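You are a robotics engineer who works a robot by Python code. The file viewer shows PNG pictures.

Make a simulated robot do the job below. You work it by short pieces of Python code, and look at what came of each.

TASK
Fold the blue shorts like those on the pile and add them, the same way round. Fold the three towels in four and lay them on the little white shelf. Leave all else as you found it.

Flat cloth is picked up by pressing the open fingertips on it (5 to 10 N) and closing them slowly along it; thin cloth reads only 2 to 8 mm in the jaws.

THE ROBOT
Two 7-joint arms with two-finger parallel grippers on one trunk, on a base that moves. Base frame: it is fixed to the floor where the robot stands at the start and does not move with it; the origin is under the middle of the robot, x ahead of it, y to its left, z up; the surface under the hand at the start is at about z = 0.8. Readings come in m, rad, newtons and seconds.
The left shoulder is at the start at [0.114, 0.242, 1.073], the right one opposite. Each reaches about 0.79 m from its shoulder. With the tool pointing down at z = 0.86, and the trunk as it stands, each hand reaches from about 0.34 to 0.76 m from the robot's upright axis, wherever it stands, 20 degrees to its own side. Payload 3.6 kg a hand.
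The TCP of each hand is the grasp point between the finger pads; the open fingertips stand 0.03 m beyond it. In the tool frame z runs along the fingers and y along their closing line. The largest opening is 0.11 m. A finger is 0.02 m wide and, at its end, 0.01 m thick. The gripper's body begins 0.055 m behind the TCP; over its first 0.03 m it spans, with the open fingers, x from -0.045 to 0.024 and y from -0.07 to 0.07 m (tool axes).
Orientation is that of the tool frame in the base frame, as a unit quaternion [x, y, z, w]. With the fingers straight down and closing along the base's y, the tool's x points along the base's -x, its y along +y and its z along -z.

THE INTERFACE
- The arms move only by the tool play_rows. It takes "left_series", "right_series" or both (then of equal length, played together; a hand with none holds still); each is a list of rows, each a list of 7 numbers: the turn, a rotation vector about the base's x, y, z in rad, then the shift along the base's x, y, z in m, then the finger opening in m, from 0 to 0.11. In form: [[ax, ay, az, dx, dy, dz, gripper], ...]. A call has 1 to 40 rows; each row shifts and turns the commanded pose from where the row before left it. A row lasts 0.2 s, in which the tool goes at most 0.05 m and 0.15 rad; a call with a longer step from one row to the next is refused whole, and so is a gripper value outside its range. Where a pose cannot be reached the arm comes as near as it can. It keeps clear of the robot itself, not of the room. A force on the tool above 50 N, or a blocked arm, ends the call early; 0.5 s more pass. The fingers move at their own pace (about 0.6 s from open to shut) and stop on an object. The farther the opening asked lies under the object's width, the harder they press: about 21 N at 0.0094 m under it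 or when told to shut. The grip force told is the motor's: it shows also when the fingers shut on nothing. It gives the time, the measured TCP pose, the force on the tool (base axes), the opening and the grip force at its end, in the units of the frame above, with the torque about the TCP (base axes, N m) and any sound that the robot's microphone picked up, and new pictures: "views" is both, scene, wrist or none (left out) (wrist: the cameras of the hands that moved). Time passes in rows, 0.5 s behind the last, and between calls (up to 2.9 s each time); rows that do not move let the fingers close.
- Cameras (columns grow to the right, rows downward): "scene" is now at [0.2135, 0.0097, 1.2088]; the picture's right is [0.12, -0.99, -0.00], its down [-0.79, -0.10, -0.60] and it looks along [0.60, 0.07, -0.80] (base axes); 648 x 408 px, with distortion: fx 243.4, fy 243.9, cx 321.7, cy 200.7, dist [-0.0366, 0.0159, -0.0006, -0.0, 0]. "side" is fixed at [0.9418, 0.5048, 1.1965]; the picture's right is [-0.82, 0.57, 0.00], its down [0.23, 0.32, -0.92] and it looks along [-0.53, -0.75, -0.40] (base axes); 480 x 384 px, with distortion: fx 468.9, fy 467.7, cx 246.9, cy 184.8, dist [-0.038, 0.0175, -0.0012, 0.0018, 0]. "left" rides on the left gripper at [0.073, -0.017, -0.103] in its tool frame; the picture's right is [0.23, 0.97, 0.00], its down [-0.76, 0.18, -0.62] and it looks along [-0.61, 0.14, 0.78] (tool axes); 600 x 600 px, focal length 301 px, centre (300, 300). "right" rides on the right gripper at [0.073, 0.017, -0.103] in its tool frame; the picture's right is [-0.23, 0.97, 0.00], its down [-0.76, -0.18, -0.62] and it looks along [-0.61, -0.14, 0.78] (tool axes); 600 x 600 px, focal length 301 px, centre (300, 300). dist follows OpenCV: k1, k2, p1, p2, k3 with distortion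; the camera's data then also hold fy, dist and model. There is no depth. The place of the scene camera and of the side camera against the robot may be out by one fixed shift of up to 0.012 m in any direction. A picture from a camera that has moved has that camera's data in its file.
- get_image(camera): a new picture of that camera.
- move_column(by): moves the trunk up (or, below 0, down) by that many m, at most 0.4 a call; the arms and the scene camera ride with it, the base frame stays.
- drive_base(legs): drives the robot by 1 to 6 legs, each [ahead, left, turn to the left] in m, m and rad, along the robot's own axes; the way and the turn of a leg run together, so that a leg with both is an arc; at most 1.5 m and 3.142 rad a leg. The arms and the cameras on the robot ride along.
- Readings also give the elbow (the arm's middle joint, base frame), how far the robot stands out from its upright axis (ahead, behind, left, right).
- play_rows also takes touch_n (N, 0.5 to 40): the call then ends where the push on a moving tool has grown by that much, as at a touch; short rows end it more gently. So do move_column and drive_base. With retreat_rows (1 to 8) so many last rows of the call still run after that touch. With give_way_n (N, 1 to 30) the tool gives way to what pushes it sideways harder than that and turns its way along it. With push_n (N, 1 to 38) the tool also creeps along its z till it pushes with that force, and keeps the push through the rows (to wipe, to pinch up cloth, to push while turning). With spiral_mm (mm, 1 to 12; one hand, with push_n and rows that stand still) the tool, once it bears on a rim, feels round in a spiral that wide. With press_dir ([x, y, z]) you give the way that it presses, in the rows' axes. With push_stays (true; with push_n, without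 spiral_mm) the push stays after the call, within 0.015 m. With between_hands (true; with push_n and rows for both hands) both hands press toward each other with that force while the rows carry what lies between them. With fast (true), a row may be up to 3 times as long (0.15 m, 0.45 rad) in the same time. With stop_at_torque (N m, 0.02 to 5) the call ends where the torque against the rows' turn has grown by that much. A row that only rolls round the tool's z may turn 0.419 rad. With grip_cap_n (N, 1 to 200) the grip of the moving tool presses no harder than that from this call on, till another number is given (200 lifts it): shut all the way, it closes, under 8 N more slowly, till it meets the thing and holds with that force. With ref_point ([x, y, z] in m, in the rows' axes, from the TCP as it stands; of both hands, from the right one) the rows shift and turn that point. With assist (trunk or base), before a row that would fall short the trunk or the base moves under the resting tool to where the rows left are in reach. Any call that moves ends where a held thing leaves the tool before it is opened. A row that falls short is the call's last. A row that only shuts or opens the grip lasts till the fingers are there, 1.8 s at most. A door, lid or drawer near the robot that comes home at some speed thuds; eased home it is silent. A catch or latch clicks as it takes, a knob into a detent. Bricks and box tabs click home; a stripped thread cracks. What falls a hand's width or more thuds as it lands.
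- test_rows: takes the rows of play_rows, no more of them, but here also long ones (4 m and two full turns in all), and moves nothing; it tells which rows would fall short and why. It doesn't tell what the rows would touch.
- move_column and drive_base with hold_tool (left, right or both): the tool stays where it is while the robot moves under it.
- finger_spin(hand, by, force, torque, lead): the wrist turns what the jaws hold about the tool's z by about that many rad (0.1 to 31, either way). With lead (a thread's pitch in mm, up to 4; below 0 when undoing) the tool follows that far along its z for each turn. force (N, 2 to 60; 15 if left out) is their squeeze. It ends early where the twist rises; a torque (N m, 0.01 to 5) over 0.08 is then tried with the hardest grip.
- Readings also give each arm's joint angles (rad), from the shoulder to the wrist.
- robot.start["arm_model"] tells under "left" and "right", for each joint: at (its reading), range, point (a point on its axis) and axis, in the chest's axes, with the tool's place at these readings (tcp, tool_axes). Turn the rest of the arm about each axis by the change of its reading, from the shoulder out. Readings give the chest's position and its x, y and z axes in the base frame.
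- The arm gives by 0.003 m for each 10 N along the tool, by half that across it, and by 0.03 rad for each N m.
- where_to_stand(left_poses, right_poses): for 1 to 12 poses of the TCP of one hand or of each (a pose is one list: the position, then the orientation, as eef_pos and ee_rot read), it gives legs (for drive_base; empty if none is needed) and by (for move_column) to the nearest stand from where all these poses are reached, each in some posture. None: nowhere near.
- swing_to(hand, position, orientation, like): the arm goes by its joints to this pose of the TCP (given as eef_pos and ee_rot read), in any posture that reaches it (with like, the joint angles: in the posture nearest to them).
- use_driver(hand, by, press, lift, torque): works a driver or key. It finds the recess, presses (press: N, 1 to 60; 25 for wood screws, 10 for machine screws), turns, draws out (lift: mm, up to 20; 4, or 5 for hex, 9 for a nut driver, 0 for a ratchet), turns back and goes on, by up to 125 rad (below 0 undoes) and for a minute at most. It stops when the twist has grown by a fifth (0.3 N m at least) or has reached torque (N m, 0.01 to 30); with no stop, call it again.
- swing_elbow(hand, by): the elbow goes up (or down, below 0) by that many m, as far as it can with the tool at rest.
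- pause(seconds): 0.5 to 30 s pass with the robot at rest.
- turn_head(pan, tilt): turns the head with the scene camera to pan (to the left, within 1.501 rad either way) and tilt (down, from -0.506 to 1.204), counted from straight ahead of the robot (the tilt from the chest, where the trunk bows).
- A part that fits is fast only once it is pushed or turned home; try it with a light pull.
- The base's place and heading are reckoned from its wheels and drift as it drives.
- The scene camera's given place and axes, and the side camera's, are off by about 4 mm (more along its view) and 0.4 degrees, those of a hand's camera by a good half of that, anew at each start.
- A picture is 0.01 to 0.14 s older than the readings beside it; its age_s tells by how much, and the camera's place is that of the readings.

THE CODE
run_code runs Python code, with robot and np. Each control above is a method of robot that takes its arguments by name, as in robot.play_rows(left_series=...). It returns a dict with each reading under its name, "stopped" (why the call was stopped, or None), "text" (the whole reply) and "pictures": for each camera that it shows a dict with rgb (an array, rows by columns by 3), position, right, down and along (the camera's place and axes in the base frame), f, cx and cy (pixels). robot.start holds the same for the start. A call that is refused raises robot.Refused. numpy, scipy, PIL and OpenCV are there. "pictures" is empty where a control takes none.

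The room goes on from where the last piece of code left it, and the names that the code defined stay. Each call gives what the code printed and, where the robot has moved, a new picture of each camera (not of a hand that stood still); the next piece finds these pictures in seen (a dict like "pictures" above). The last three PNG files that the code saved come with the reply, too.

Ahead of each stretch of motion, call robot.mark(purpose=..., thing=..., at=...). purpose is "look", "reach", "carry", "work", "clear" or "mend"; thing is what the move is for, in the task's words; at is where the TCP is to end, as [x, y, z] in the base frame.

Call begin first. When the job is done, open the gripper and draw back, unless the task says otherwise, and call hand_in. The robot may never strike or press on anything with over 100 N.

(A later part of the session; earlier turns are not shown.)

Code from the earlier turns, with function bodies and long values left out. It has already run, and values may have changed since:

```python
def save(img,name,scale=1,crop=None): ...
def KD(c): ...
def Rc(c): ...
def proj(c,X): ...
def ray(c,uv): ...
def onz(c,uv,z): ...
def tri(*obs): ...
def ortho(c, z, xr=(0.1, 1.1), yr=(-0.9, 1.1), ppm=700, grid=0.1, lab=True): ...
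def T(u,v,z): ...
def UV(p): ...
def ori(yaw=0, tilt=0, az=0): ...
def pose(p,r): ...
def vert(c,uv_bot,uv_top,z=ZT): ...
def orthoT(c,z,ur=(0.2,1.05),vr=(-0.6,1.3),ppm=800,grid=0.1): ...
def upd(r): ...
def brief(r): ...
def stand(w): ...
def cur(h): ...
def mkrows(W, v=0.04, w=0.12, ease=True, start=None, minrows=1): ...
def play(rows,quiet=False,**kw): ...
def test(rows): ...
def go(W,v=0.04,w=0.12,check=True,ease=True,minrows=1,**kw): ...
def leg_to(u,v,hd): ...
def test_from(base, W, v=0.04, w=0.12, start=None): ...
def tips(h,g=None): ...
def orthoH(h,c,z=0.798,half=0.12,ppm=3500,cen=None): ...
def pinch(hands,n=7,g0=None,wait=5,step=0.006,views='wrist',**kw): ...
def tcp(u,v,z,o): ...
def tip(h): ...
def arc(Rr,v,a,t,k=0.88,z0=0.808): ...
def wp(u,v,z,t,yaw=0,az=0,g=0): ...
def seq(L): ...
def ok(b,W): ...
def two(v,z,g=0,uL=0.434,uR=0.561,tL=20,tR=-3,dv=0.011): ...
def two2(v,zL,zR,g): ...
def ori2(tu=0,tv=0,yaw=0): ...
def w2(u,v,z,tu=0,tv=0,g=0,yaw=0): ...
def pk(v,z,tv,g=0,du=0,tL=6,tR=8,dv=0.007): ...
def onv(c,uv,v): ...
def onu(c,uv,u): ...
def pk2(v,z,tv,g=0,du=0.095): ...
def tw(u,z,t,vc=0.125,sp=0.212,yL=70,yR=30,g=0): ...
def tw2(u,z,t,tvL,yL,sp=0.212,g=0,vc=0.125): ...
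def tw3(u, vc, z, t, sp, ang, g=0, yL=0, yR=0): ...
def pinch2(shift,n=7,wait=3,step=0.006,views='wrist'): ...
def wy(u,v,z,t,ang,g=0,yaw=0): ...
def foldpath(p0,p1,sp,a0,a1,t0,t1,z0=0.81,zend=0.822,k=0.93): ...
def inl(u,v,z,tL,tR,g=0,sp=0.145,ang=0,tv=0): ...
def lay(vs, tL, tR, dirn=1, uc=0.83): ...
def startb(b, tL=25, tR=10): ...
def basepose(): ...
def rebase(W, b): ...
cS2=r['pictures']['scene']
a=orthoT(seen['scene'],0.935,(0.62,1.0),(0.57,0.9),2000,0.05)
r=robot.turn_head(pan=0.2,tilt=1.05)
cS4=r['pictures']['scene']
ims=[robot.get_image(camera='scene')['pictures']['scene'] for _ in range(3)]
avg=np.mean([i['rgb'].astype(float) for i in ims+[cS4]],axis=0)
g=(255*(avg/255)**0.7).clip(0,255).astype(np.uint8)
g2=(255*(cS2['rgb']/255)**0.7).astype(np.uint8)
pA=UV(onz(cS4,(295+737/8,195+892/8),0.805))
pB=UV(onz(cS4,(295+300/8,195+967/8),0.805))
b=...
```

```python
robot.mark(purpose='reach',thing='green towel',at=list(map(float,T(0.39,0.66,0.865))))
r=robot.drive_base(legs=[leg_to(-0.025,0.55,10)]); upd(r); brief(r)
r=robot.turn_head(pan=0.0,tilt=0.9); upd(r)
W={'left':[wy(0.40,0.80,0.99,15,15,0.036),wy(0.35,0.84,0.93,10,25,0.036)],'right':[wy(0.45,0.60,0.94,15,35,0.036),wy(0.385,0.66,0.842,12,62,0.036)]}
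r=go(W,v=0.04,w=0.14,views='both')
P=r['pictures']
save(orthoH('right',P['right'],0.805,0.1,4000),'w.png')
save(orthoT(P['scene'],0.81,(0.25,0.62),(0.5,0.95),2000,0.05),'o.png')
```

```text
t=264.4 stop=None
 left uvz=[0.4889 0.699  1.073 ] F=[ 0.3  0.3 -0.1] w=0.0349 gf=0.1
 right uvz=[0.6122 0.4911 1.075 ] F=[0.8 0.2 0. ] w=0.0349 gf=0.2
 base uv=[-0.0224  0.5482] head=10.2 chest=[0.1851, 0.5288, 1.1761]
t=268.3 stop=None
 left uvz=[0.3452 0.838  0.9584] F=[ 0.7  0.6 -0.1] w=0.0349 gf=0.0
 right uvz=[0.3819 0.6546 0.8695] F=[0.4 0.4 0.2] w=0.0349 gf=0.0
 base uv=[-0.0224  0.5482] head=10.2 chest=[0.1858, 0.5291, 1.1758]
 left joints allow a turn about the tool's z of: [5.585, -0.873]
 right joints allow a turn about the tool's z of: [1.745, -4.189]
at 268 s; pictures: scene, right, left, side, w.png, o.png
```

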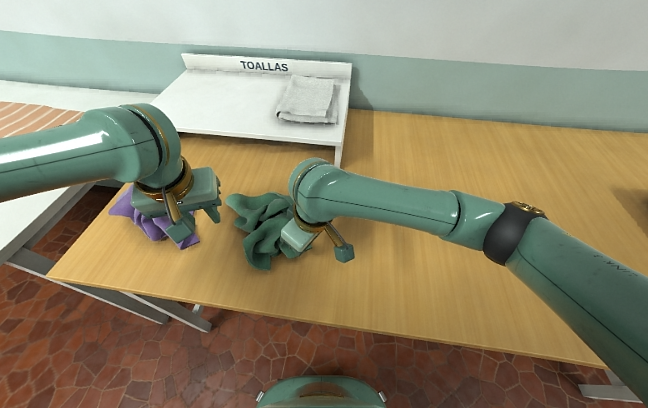

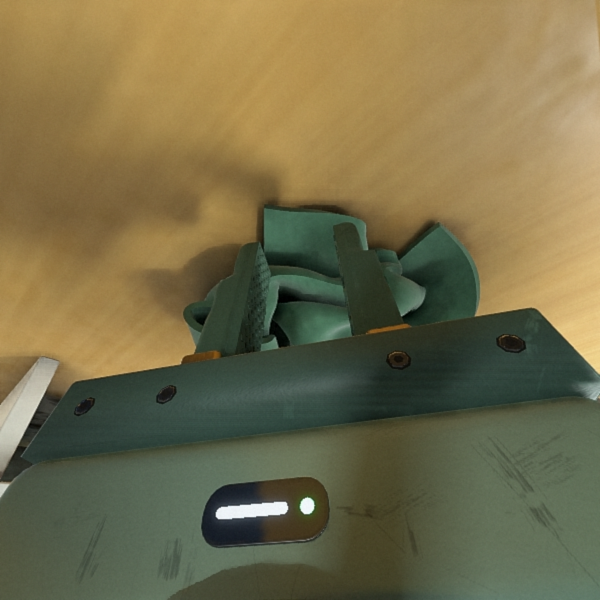

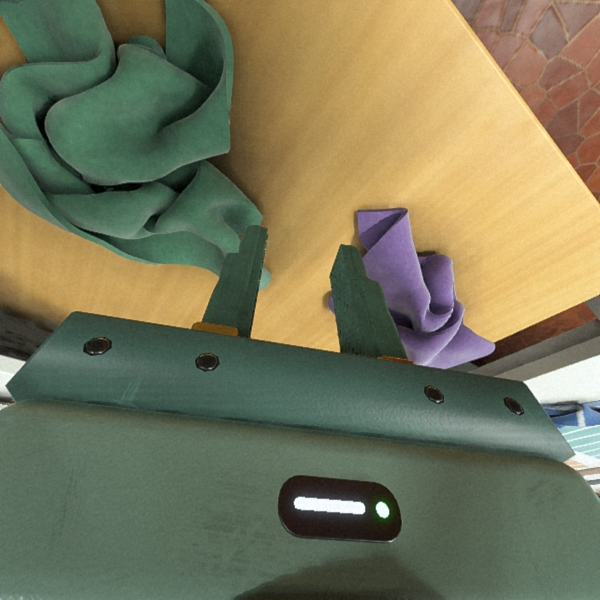

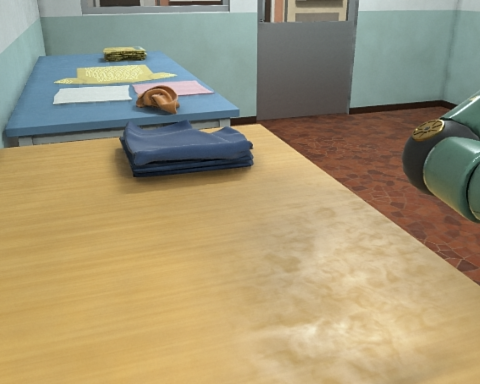

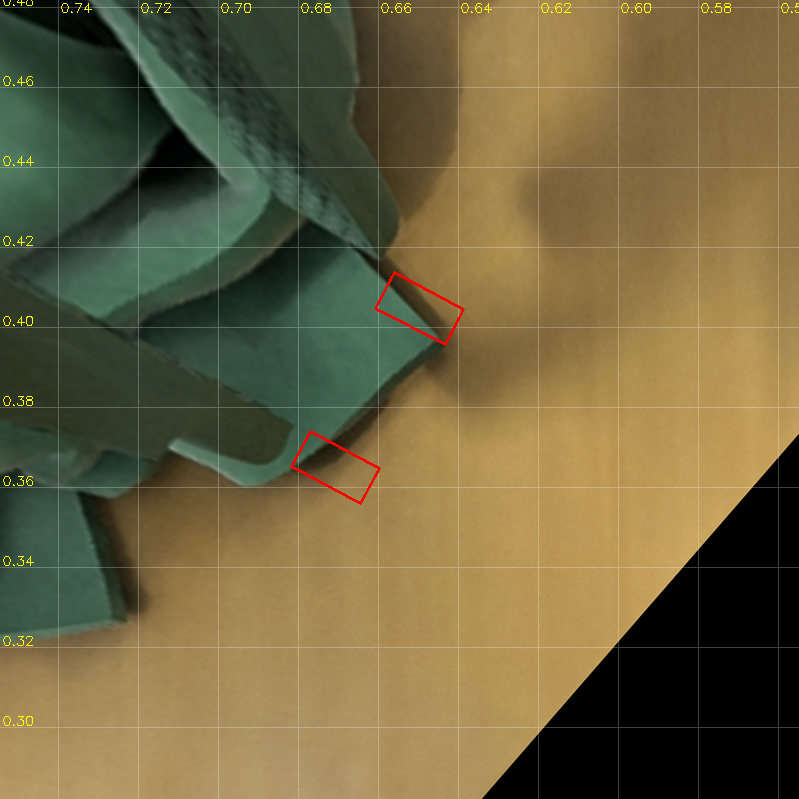

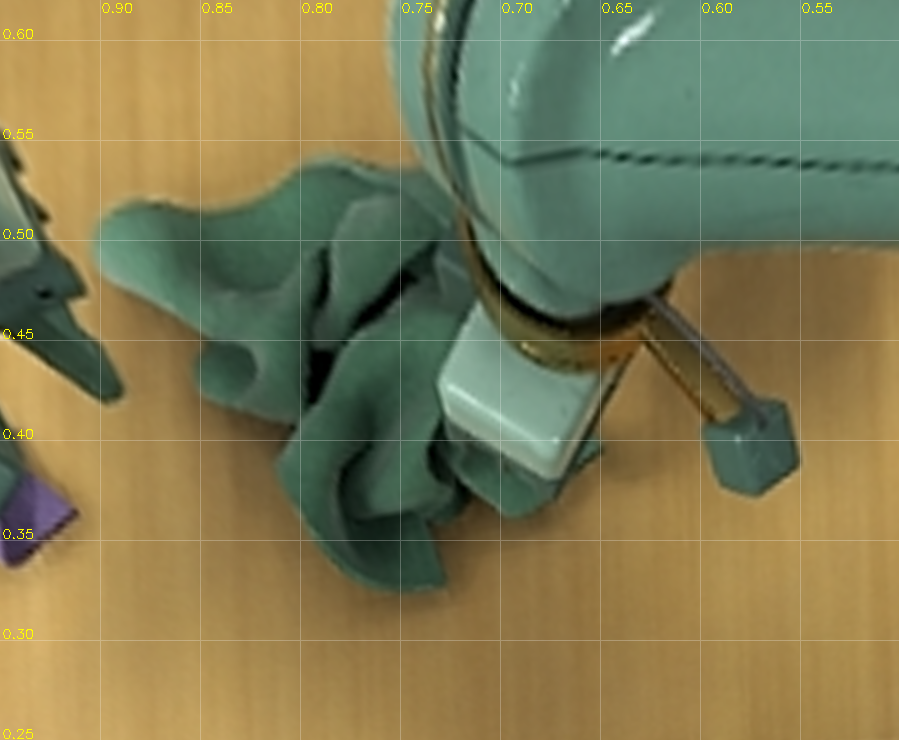

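```python
W={'right':[wy(0.388,0.673,0.828,12,57,0.032),wy(0.3895,0.676,0.814,12,55,0.032)]}
robot.mark(purpose='reach',thing='green towel',at=list(map(float,W['right'][-1][0])))
go(W,v=0.015,quiet=True)
r=pinch(['right'],n=7,wait=3,views='wrist')
print(tip('right'))
```

```text
t=271.9 stop=None
 left uvz=[0.3444 0.8378 0.9583] F=[0.4 0.8 0. ] w=0.0349 gf=0.0
 right uvz=[0.386  0.6717 0.8371] F=[ 0.8 -0.8  8.6] w=0.0084 gf=17.5
 base uv=[-0.0224  0.5483] head=10.2 chest=[0.1853, 0.5295, 1.176]
 left_mean force: [0.55, 0.57, 0.01]
 right_mean force: [0.4, 0.06, 5.2]
 right joints allow a turn about the tool's z of: [1.745, -4.189]
[0.3894 0.6766 0.8097]
at 272 s; pictures: scene, right, side
```

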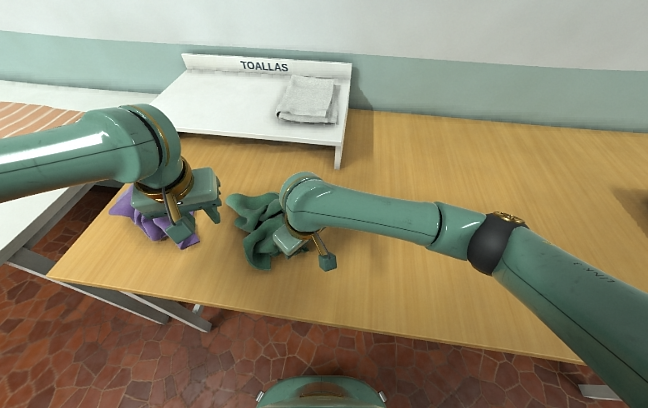

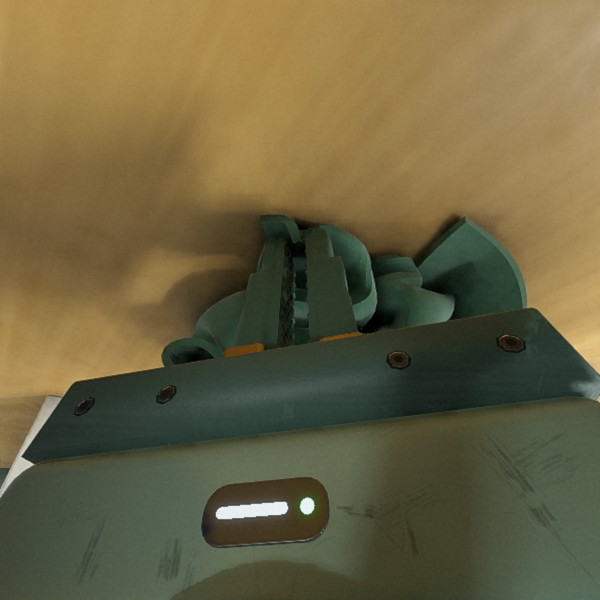

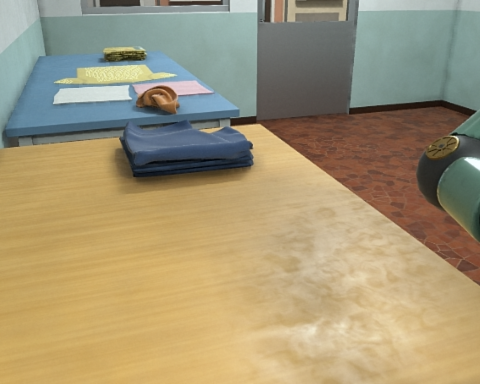

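```python
W={'right':[wy(0.385,0.66,0.835,12,52,0),wy(0.375,0.59,0.875,12,40,0),wy(0.375,0.535,0.87,12,30,0)],'left':[wy(0.345,0.83,0.925,10,25,0.036),wy(0.335,0.80,0.915,10,25,0.036),wy(0.325,0.76,0.90,10,25,0.036)]}
robot.mark(purpose='work',thing='green towel: open out',at=list(map(float,W['right'][-1][0])))
r=go(W,v=0.025,views='both')
P=r['pictures']
save(orthoH('left',P['left'],0.805,0.13,3000),'w.png')
save(orthoT(P['scene'],0.81,(0.25,0.62),(0.45,0.95),2000,0.05),'o.png')
```

```text
t=273.9 stop=None
 left uvz=[0.3214 0.7577 0.927 ] F=[ 0.5  0.4 -0.1] w=0.0349 gf=0.0
 right uvz=[0.3706 0.5309 0.8944] F=[ 0.7  0.3 -0.1] w=0.0084 gf=17.5
 base uv=[-0.0224  0.5483] head=10.2 chest=[0.1855, 0.5289, 1.1767]
 left joints allow a turn about the tool's z of: [5.934, -0.524]
 right joints allow a turn about the tool's z of: [1.047, -4.887]
at 275 s; pictures: scene, right, left, side, w.png, o.png
```

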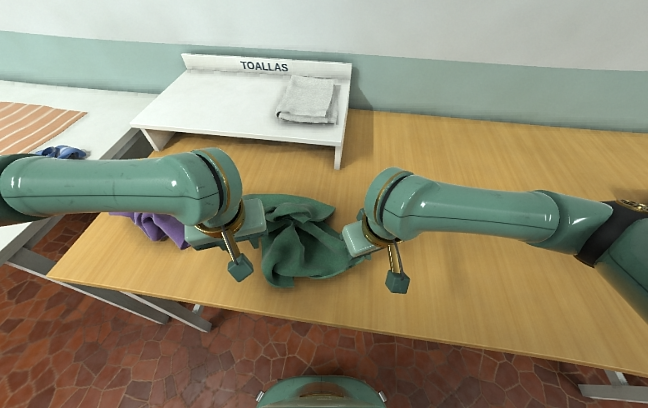

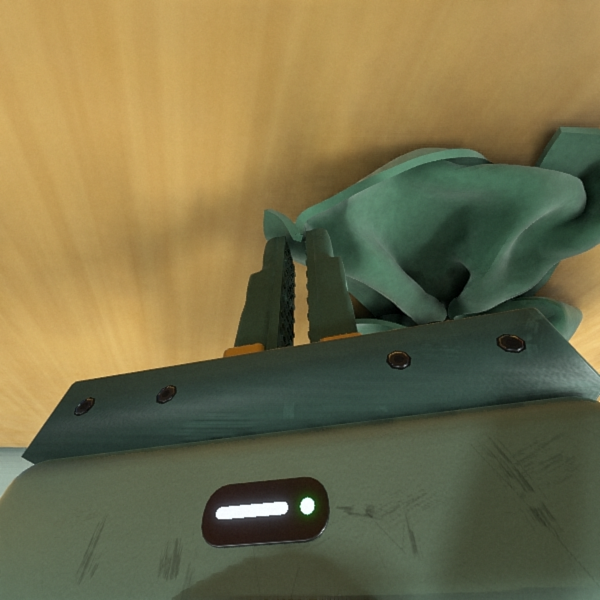

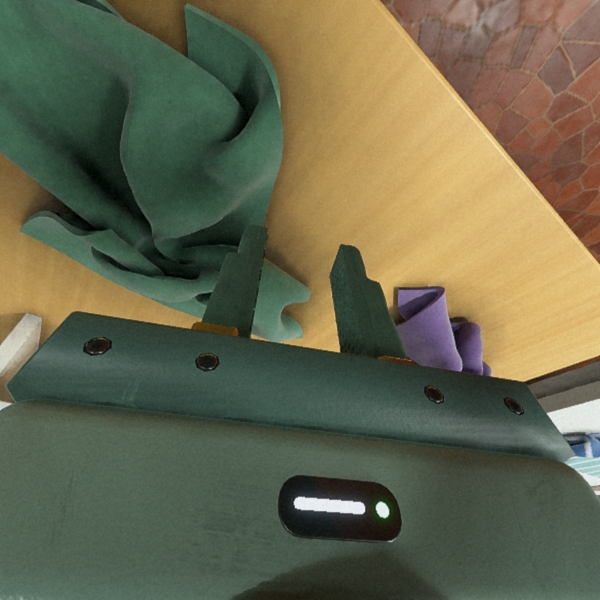

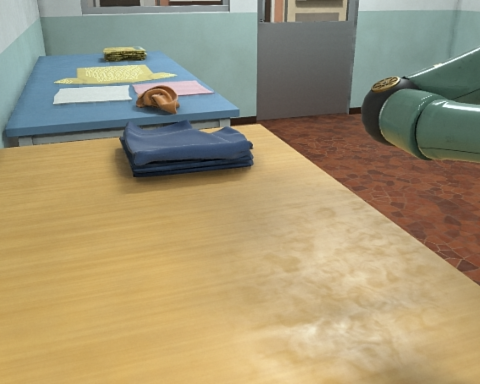

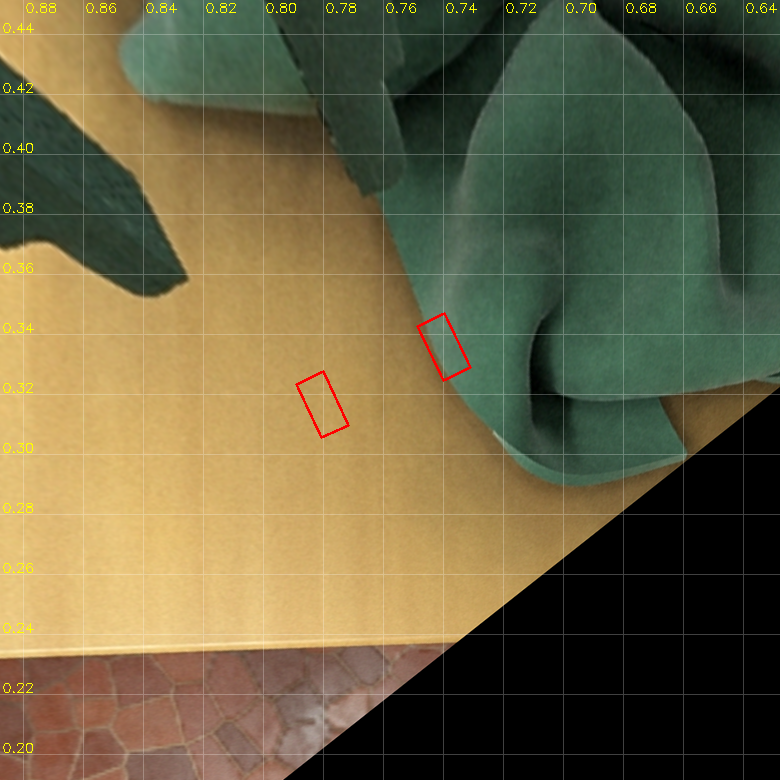

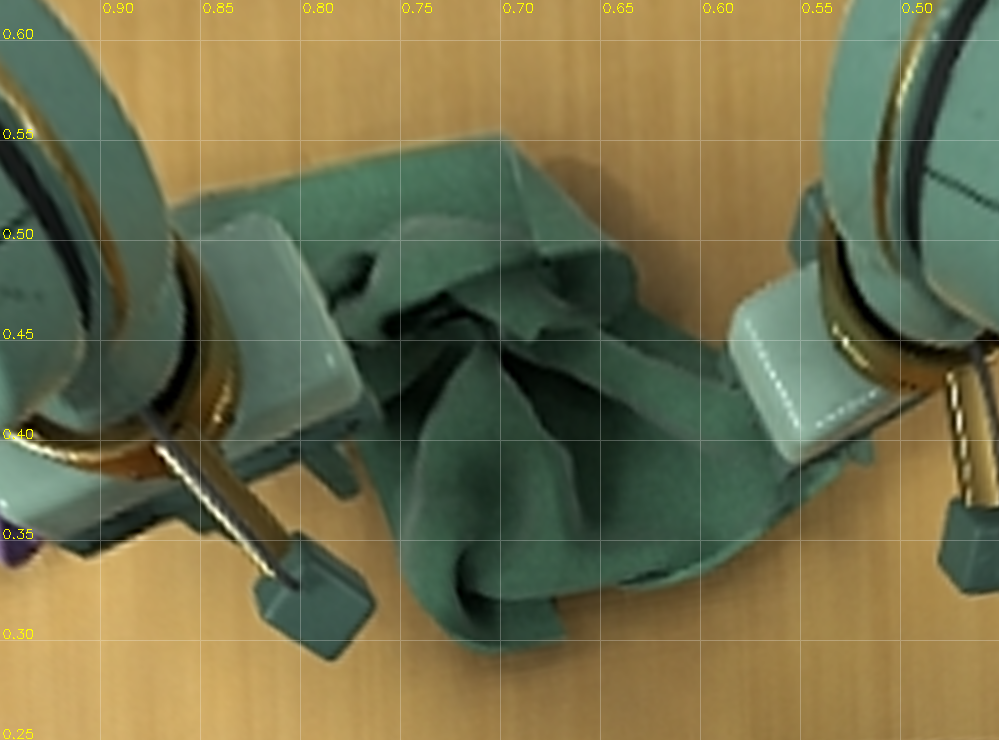

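```python
W={'right':[wy(0.40,0.545,0.95,14,28,0),wy(0.45,0.57,1.05,22,25,0),wy(0.48,0.57,1.13,32,20,0)],'left':[wy(0.335,0.79,0.92,10,20,0.036),wy(0.35,0.82,0.94,12,10,0.036),wy(0.36,0.83,0.95,15,0,0.036)]}
robot.mark(purpose='work',thing='green towel: open out',at=list(map(float,W['right'][-1][0])))
r=go(W,v=0.03,views='both')
P=r['pictures']
save((255*(P['scene']['rgb']/255)**0.75).astype(np.uint8)[120:320,200:440],'s.png',5)
```

```text
t=277.4 stop=None
 left uvz=[0.3525 0.8304 0.9774] F=[ 0.4  0.3 -0.1] w=0.0349 gf=0.1
 right uvz=[0.4661 0.5654 1.1538] F=[ 0.6  0.4 -0.8] w=0.0085 gf=17.4
 base uv=[-0.0224  0.5483] head=10.2 chest=[0.1854, 0.5292, 1.1767]
 left joints allow a turn about the tool's z of: [5.061, -1.222]
 right joints allow a turn about the tool's z of: [1.047, -5.411]
at 278 s; pictures: scene, right, left, side, s.png
```

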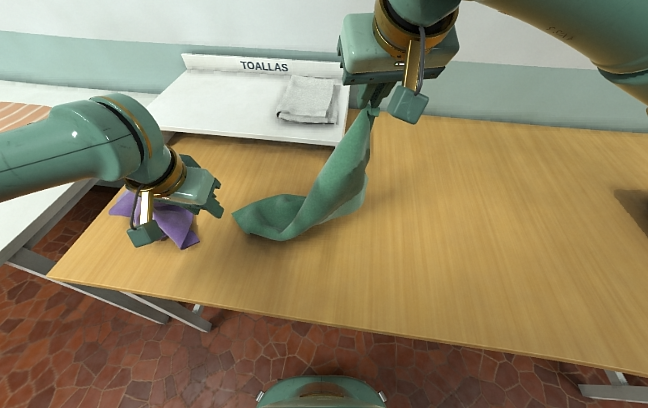

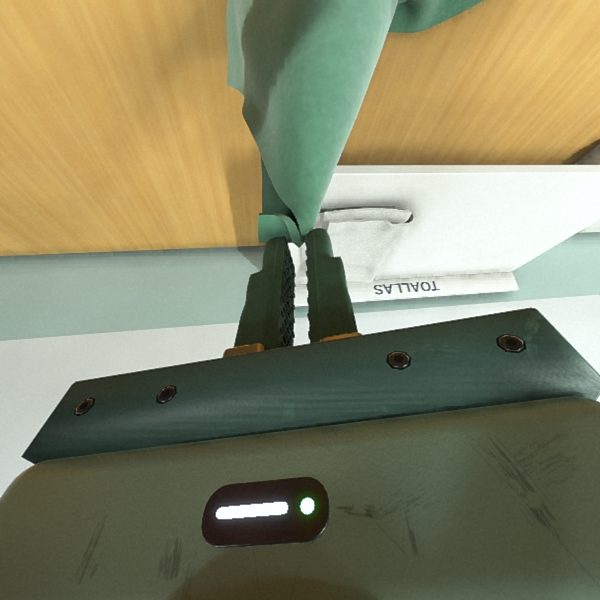

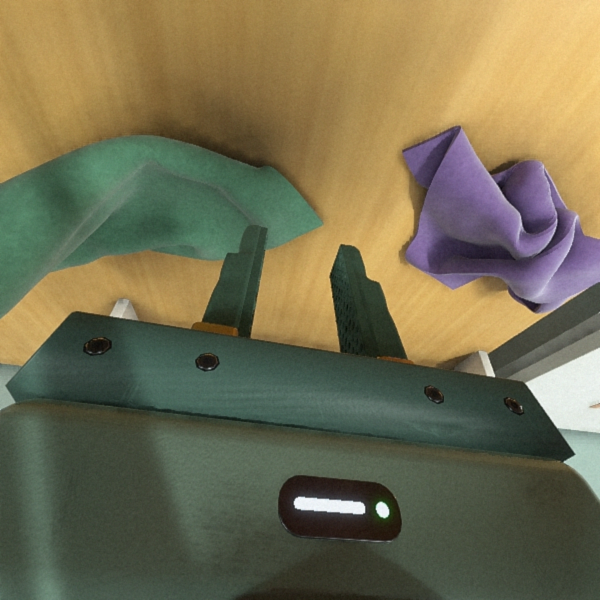

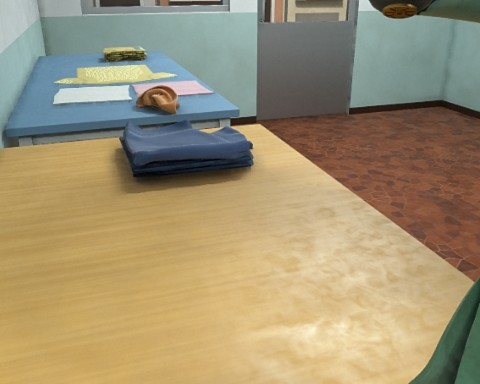

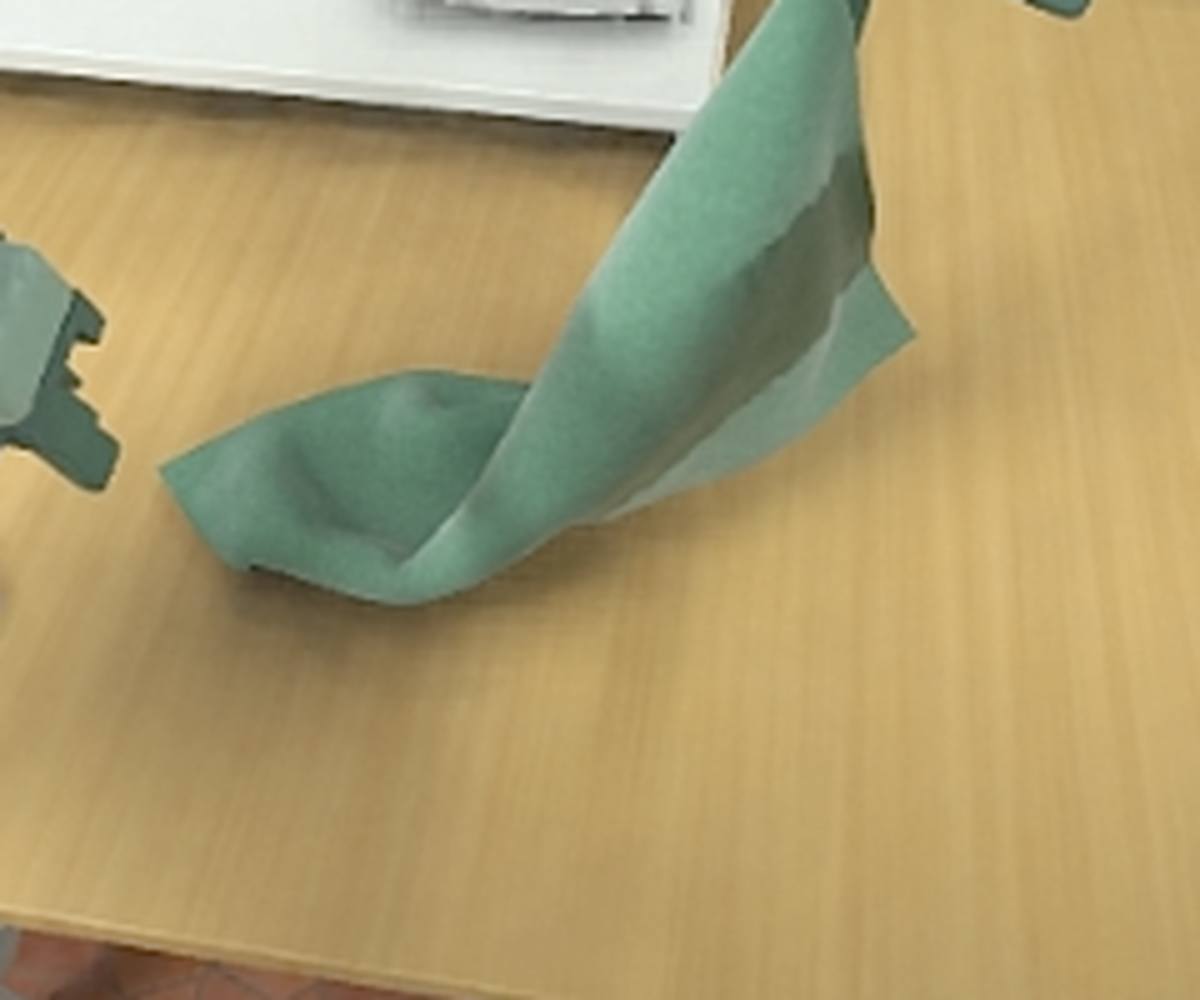

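```python
def snap(*cams): return {c:robot.get_image(camera=c)['pictures'][c] for c in cams}
def gam(im,g=0.7): return (255*(np.asarray(im,float)/255)**g).clip(0,255).astype(np.uint8)
Q=snap('scene','right','left')
save(gam(Q['scene']['rgb'])[90:270,215:415],'s.png',6)
save(np.hstack([gam(Q['right']['rgb'])[0:300,150:500],gam(P['right']['rgb'])[0:300,150:500]]),'w.png',2.2)
save(gam(Q['left']['rgb'])[100:350,0:350],'w2.png',3)
```

```text
at 281 s; pictures: s.png, w.png, w2.png
```

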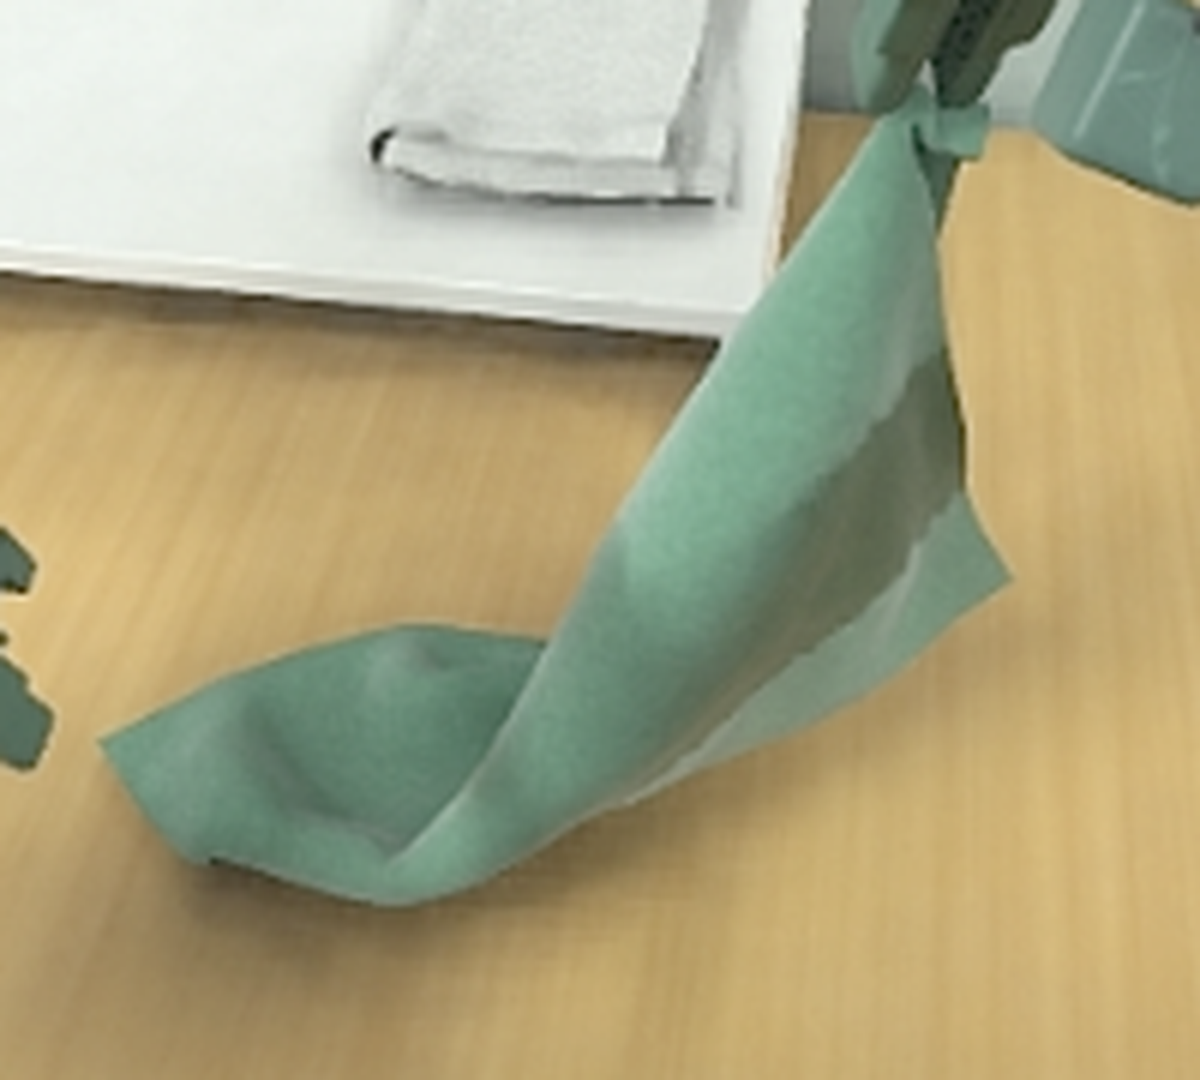

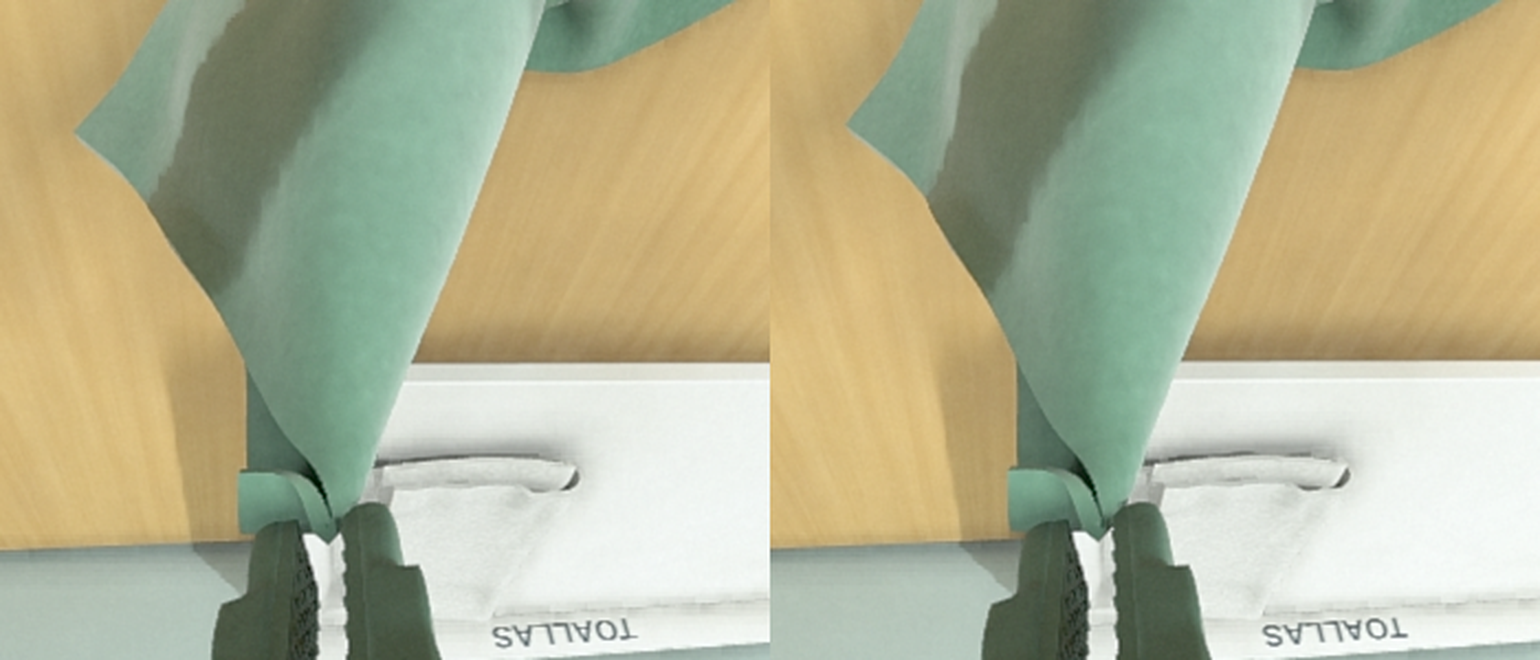

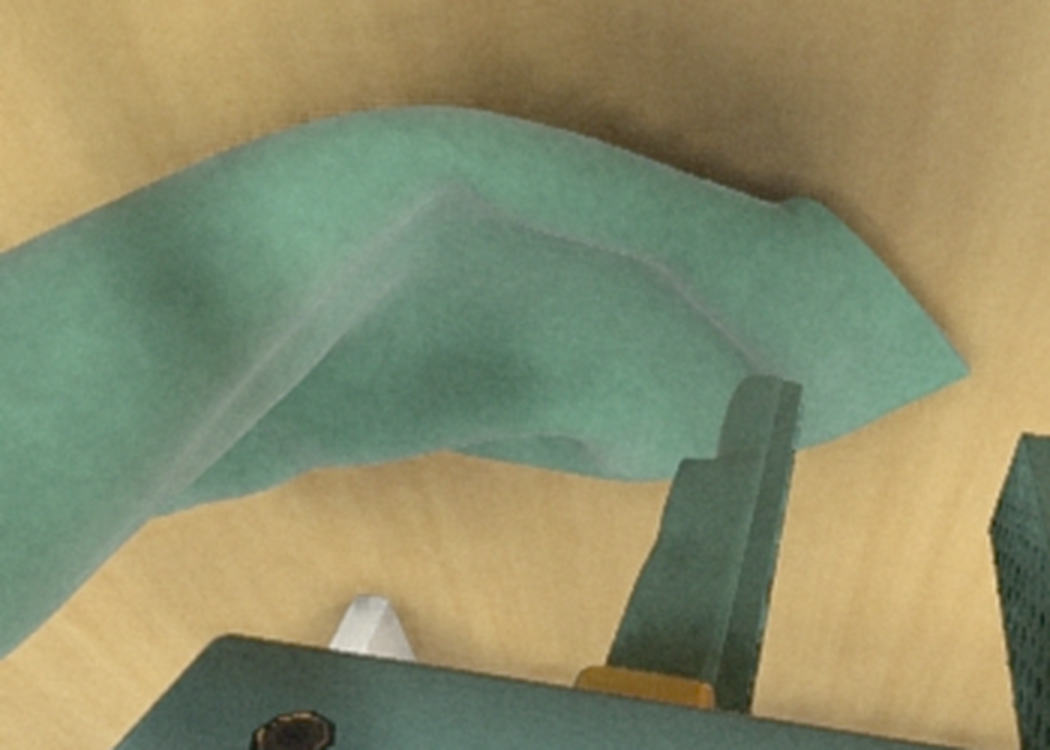

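```python
X,e=tri((Q['scene'],(215+1013/6-.5,90+578/6-.5)),(Q['right'],(150+77/2.2-.5,131/2.2-.5))); print(UV(X),e, tip('right'), np.linalg.norm(UV(X)-tip('right')))
X2,e=tri((Q['scene'],(215+98/6-.5,90+740/6-.5)),(Q['left'],(970/3-.5,100+372/3-.5))); print(UV(X2),e)
X3,e=tri((Q['scene'],(215+395/6-.5,90+865/6-.5)),(Q['left'],(455/3-.5,100+185/3-.5))); print(UV(X3),e)
```

```text
[0.538  0.5025 0.8922] [0.0020817683613791205, 0.002081768361379247] [0.4799 0.5703 1.1299] 0.25393231150015894
[0.4461 0.8643 0.8175] [0.0031648951492352253, 0.0031648951492350844]
[0.3965 0.7175 0.8491] [0.00020783924279114922, 0.000207839242791324]
at 281 s; pictures: none, as the robot has not moved
```

```python
robot.mark(purpose='carry',thing='green towel',at=list(map(float,T(0.47,0.31,1.155))))
r=robot.drive_base(legs=[leg_to(-0.02,0.29,10)]); upd(r); brief(r)
Q=snap('scene','right','left','side')
save(gam(Q['scene']['rgb'])[90:290,215:435],'s.png',5)
```

```text
t=283.6 stop=None
 left uvz=[0.3539 0.5778 0.9773] F=[ 0.6  0.2 -0.2] w=0.0349 gf=0.0
 right uvz=[0.4682 0.3137 1.1535] F=[ 0.5  0.2 -0.3] w=0.0085 gf=18.0
 base uv=[-0.0214  0.301 ] head=10.2 chest=[0.1179, 0.2852, 1.1768]
at 285 s; pictures: scene, right, left, side, s.png
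```

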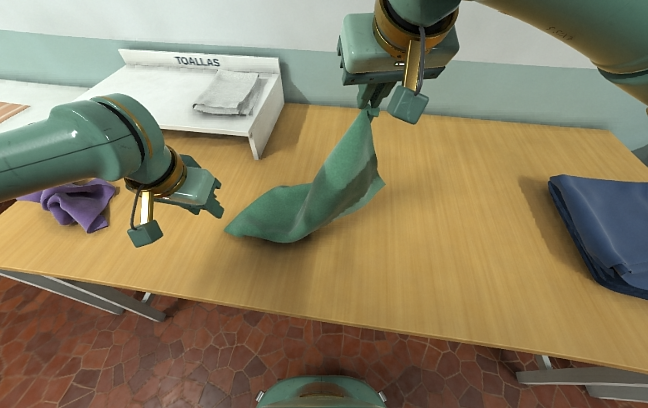

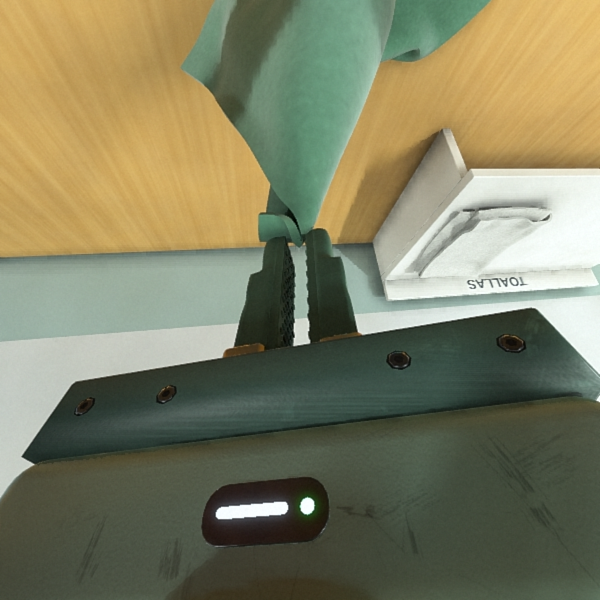

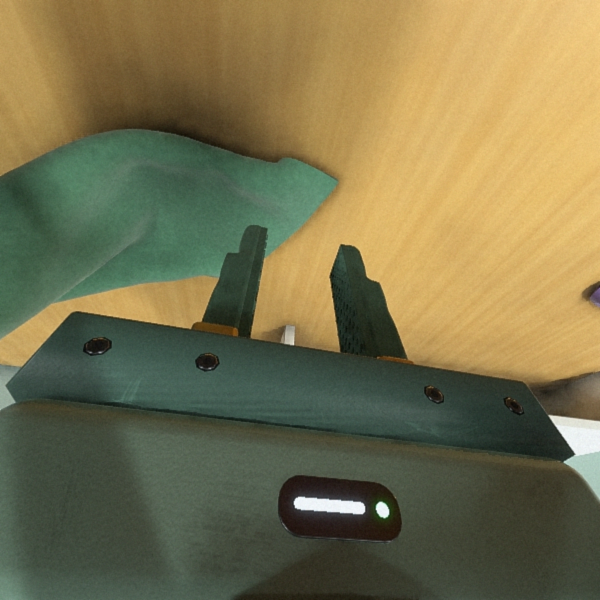

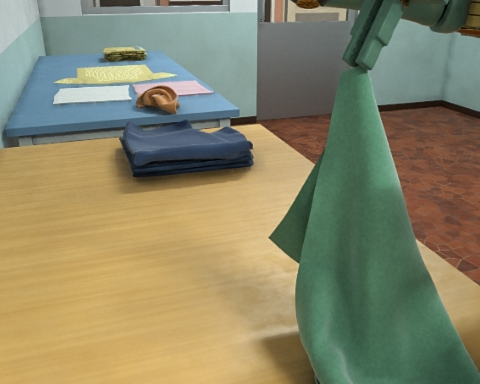

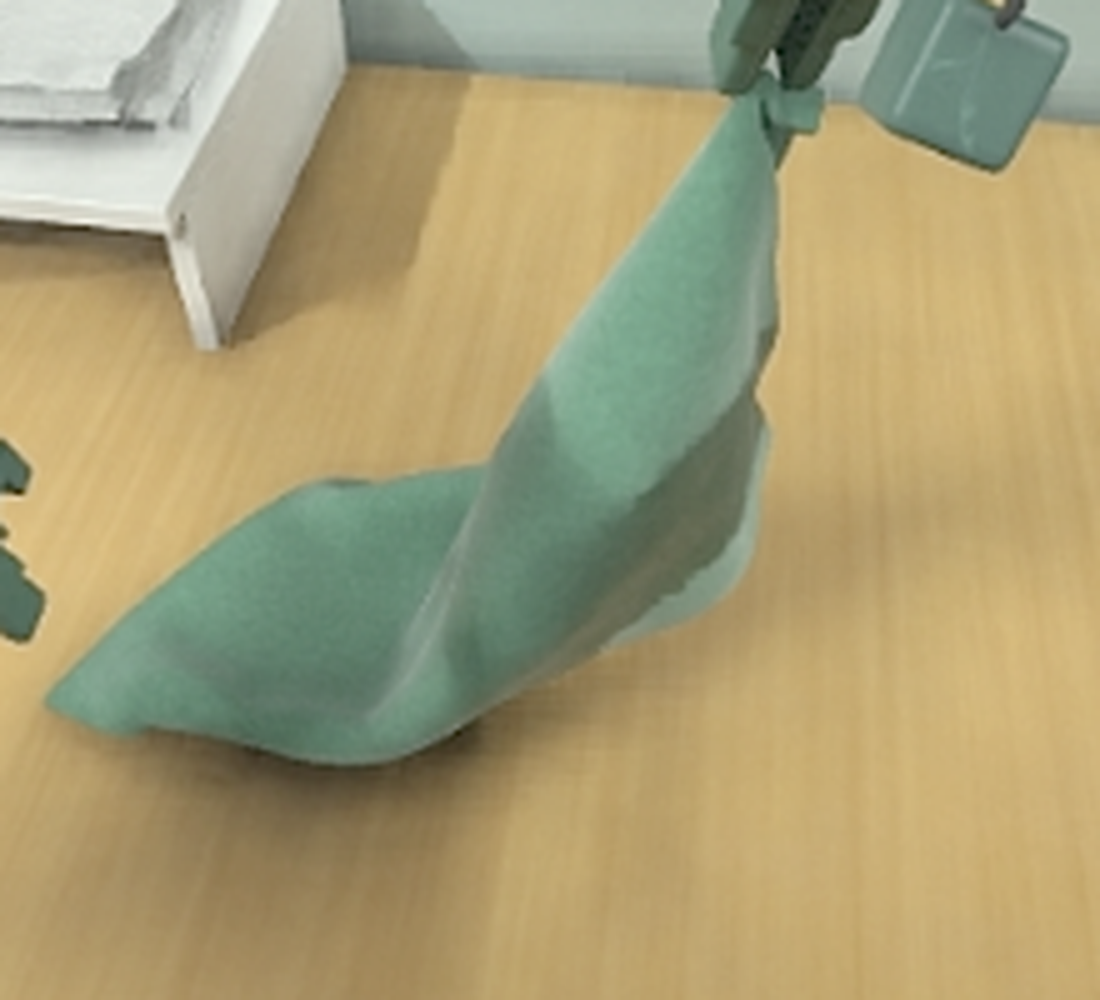

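```python
W={'right':[wy(0.445,0.305,1.06,27,15,0),wy(0.47,0.30,1.025,26,12,0),wy(0.56,0.30,1.0,28,10,0),wy(0.675,0.30,0.94,30,10,0)]}
robot.mark(purpose='work',thing='green towel: open out',at=list(map(float,W['right'][-1][0])))
r=go(W,v=0.022,views='both')
Q=snap('scene','side')
save(gam(Q['scene']['rgb'])[130:300,215:435],'s.png',5)
save(orthoT(Q['scene'],0.81,(0.28,0.75),(0.1,0.68),1800,0.05),'o.png')
```

```text
t=288.4 stop=None
 left uvz=[0.3541 0.5783 0.9771] F=[0.6 0.7 0. ] w=0.0349 gf=0.1
 right uvz=[0.6615 0.2985 0.9637] F=[ 0.5  0.4 -0.2] w=0.0085 gf=17.7
 base uv=[-0.0214  0.301 ] head=10.2 chest=[0.1184, 0.2857, 1.1765]
 right joints allow a turn about the tool's z of: [2.269, -4.363]
at 288 s; pictures: scene, right, side, s.png, o.png
```

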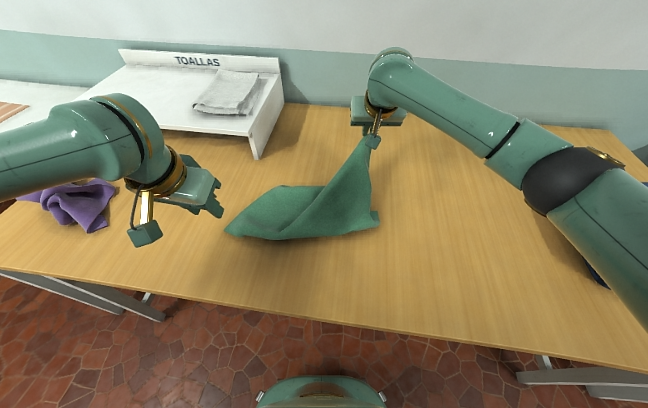

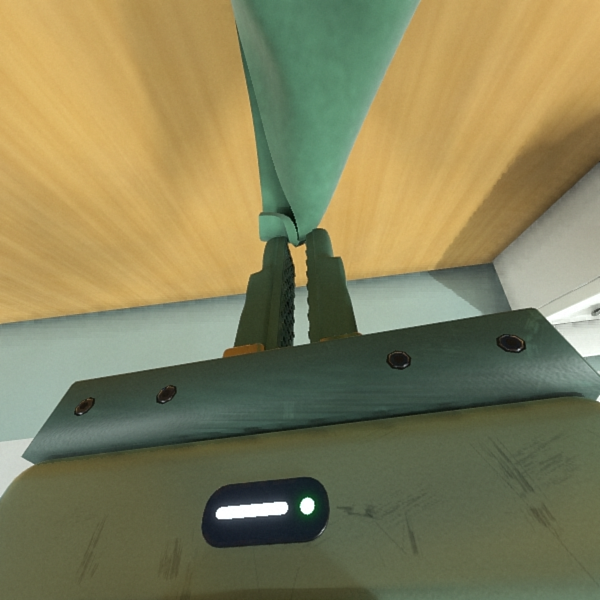

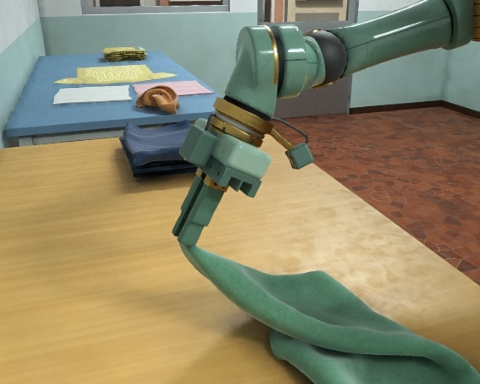

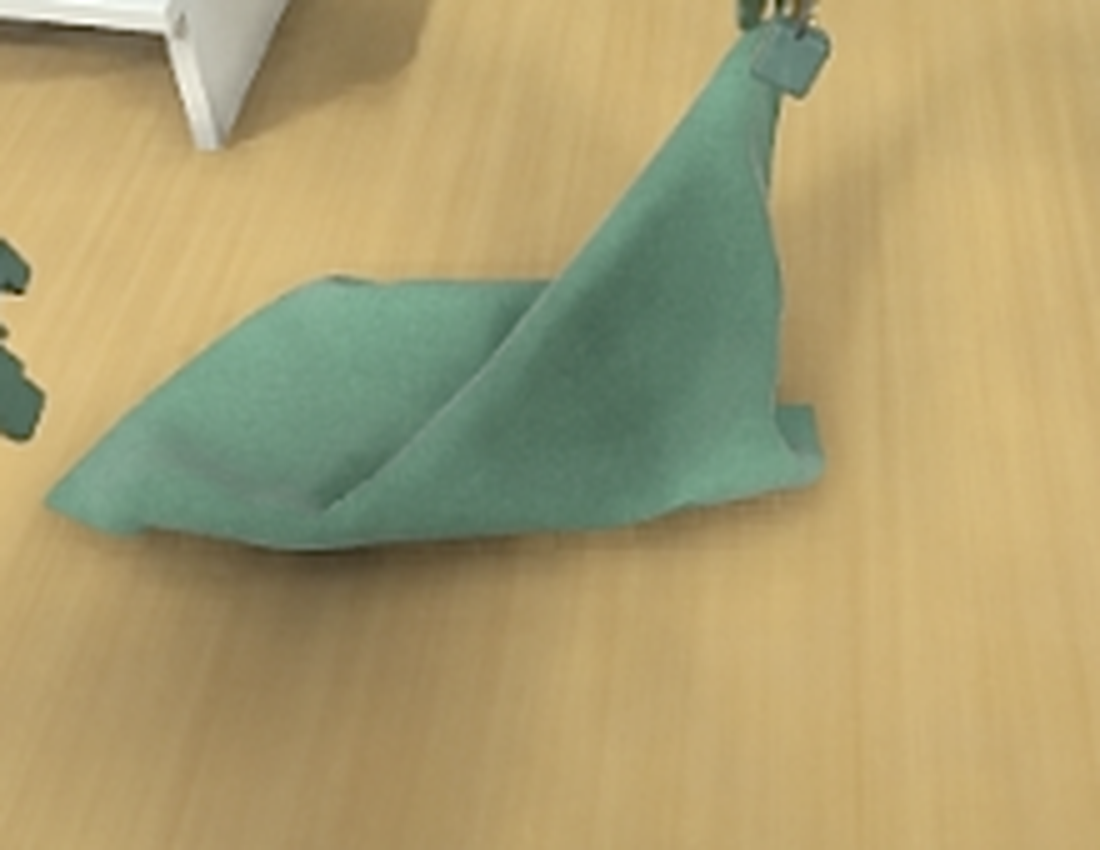

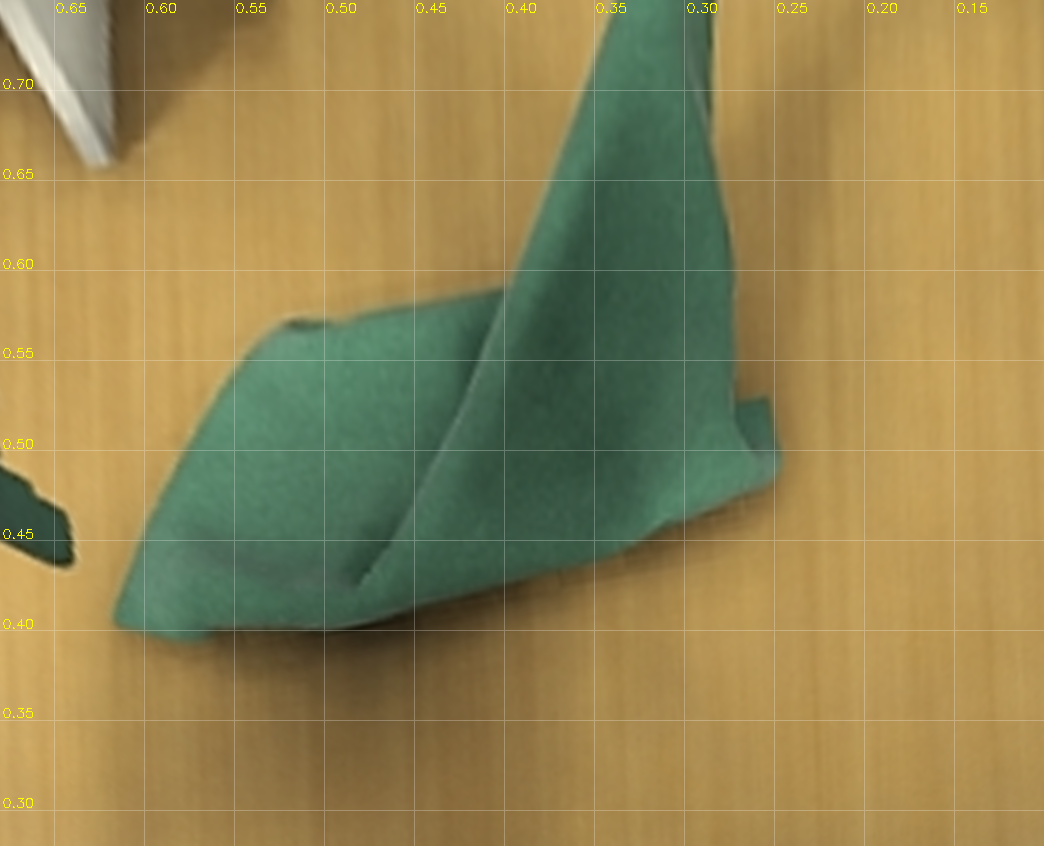

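```python
robot.mark(purpose='work',thing='green towel: open out',at=list(map(float,T(0.74,0.30,0.964))))
r=robot.drive_base(legs=[leg_to(0.06,0.24,15)]); upd(r); brief(r)
Q=snap('scene','side')
save(gam(Q['scene']['rgb'])[130:320,215:435],'s.png',5)
save(orthoT(Q['scene'],0.81,(0.33,0.8),(0.1,0.68),1800,0.05),'o.png')
```

```text
t=290.3 stop=None
 left uvz=[0.409  0.5481 0.9773] F=[ 0.2  0.5 -0.1] w=0.0349 gf=0.1
 right uvz=[0.7387 0.2951 0.9639] F=[ 0.6  0.2 -0.1] w=0.0085 gf=17.7
 base uv=[0.0597 0.2347] head=15.1 chest=[0.1786, 0.2097, 1.1765]
at 290 s; pictures: scene, right, left, side, s.png, o.png
```

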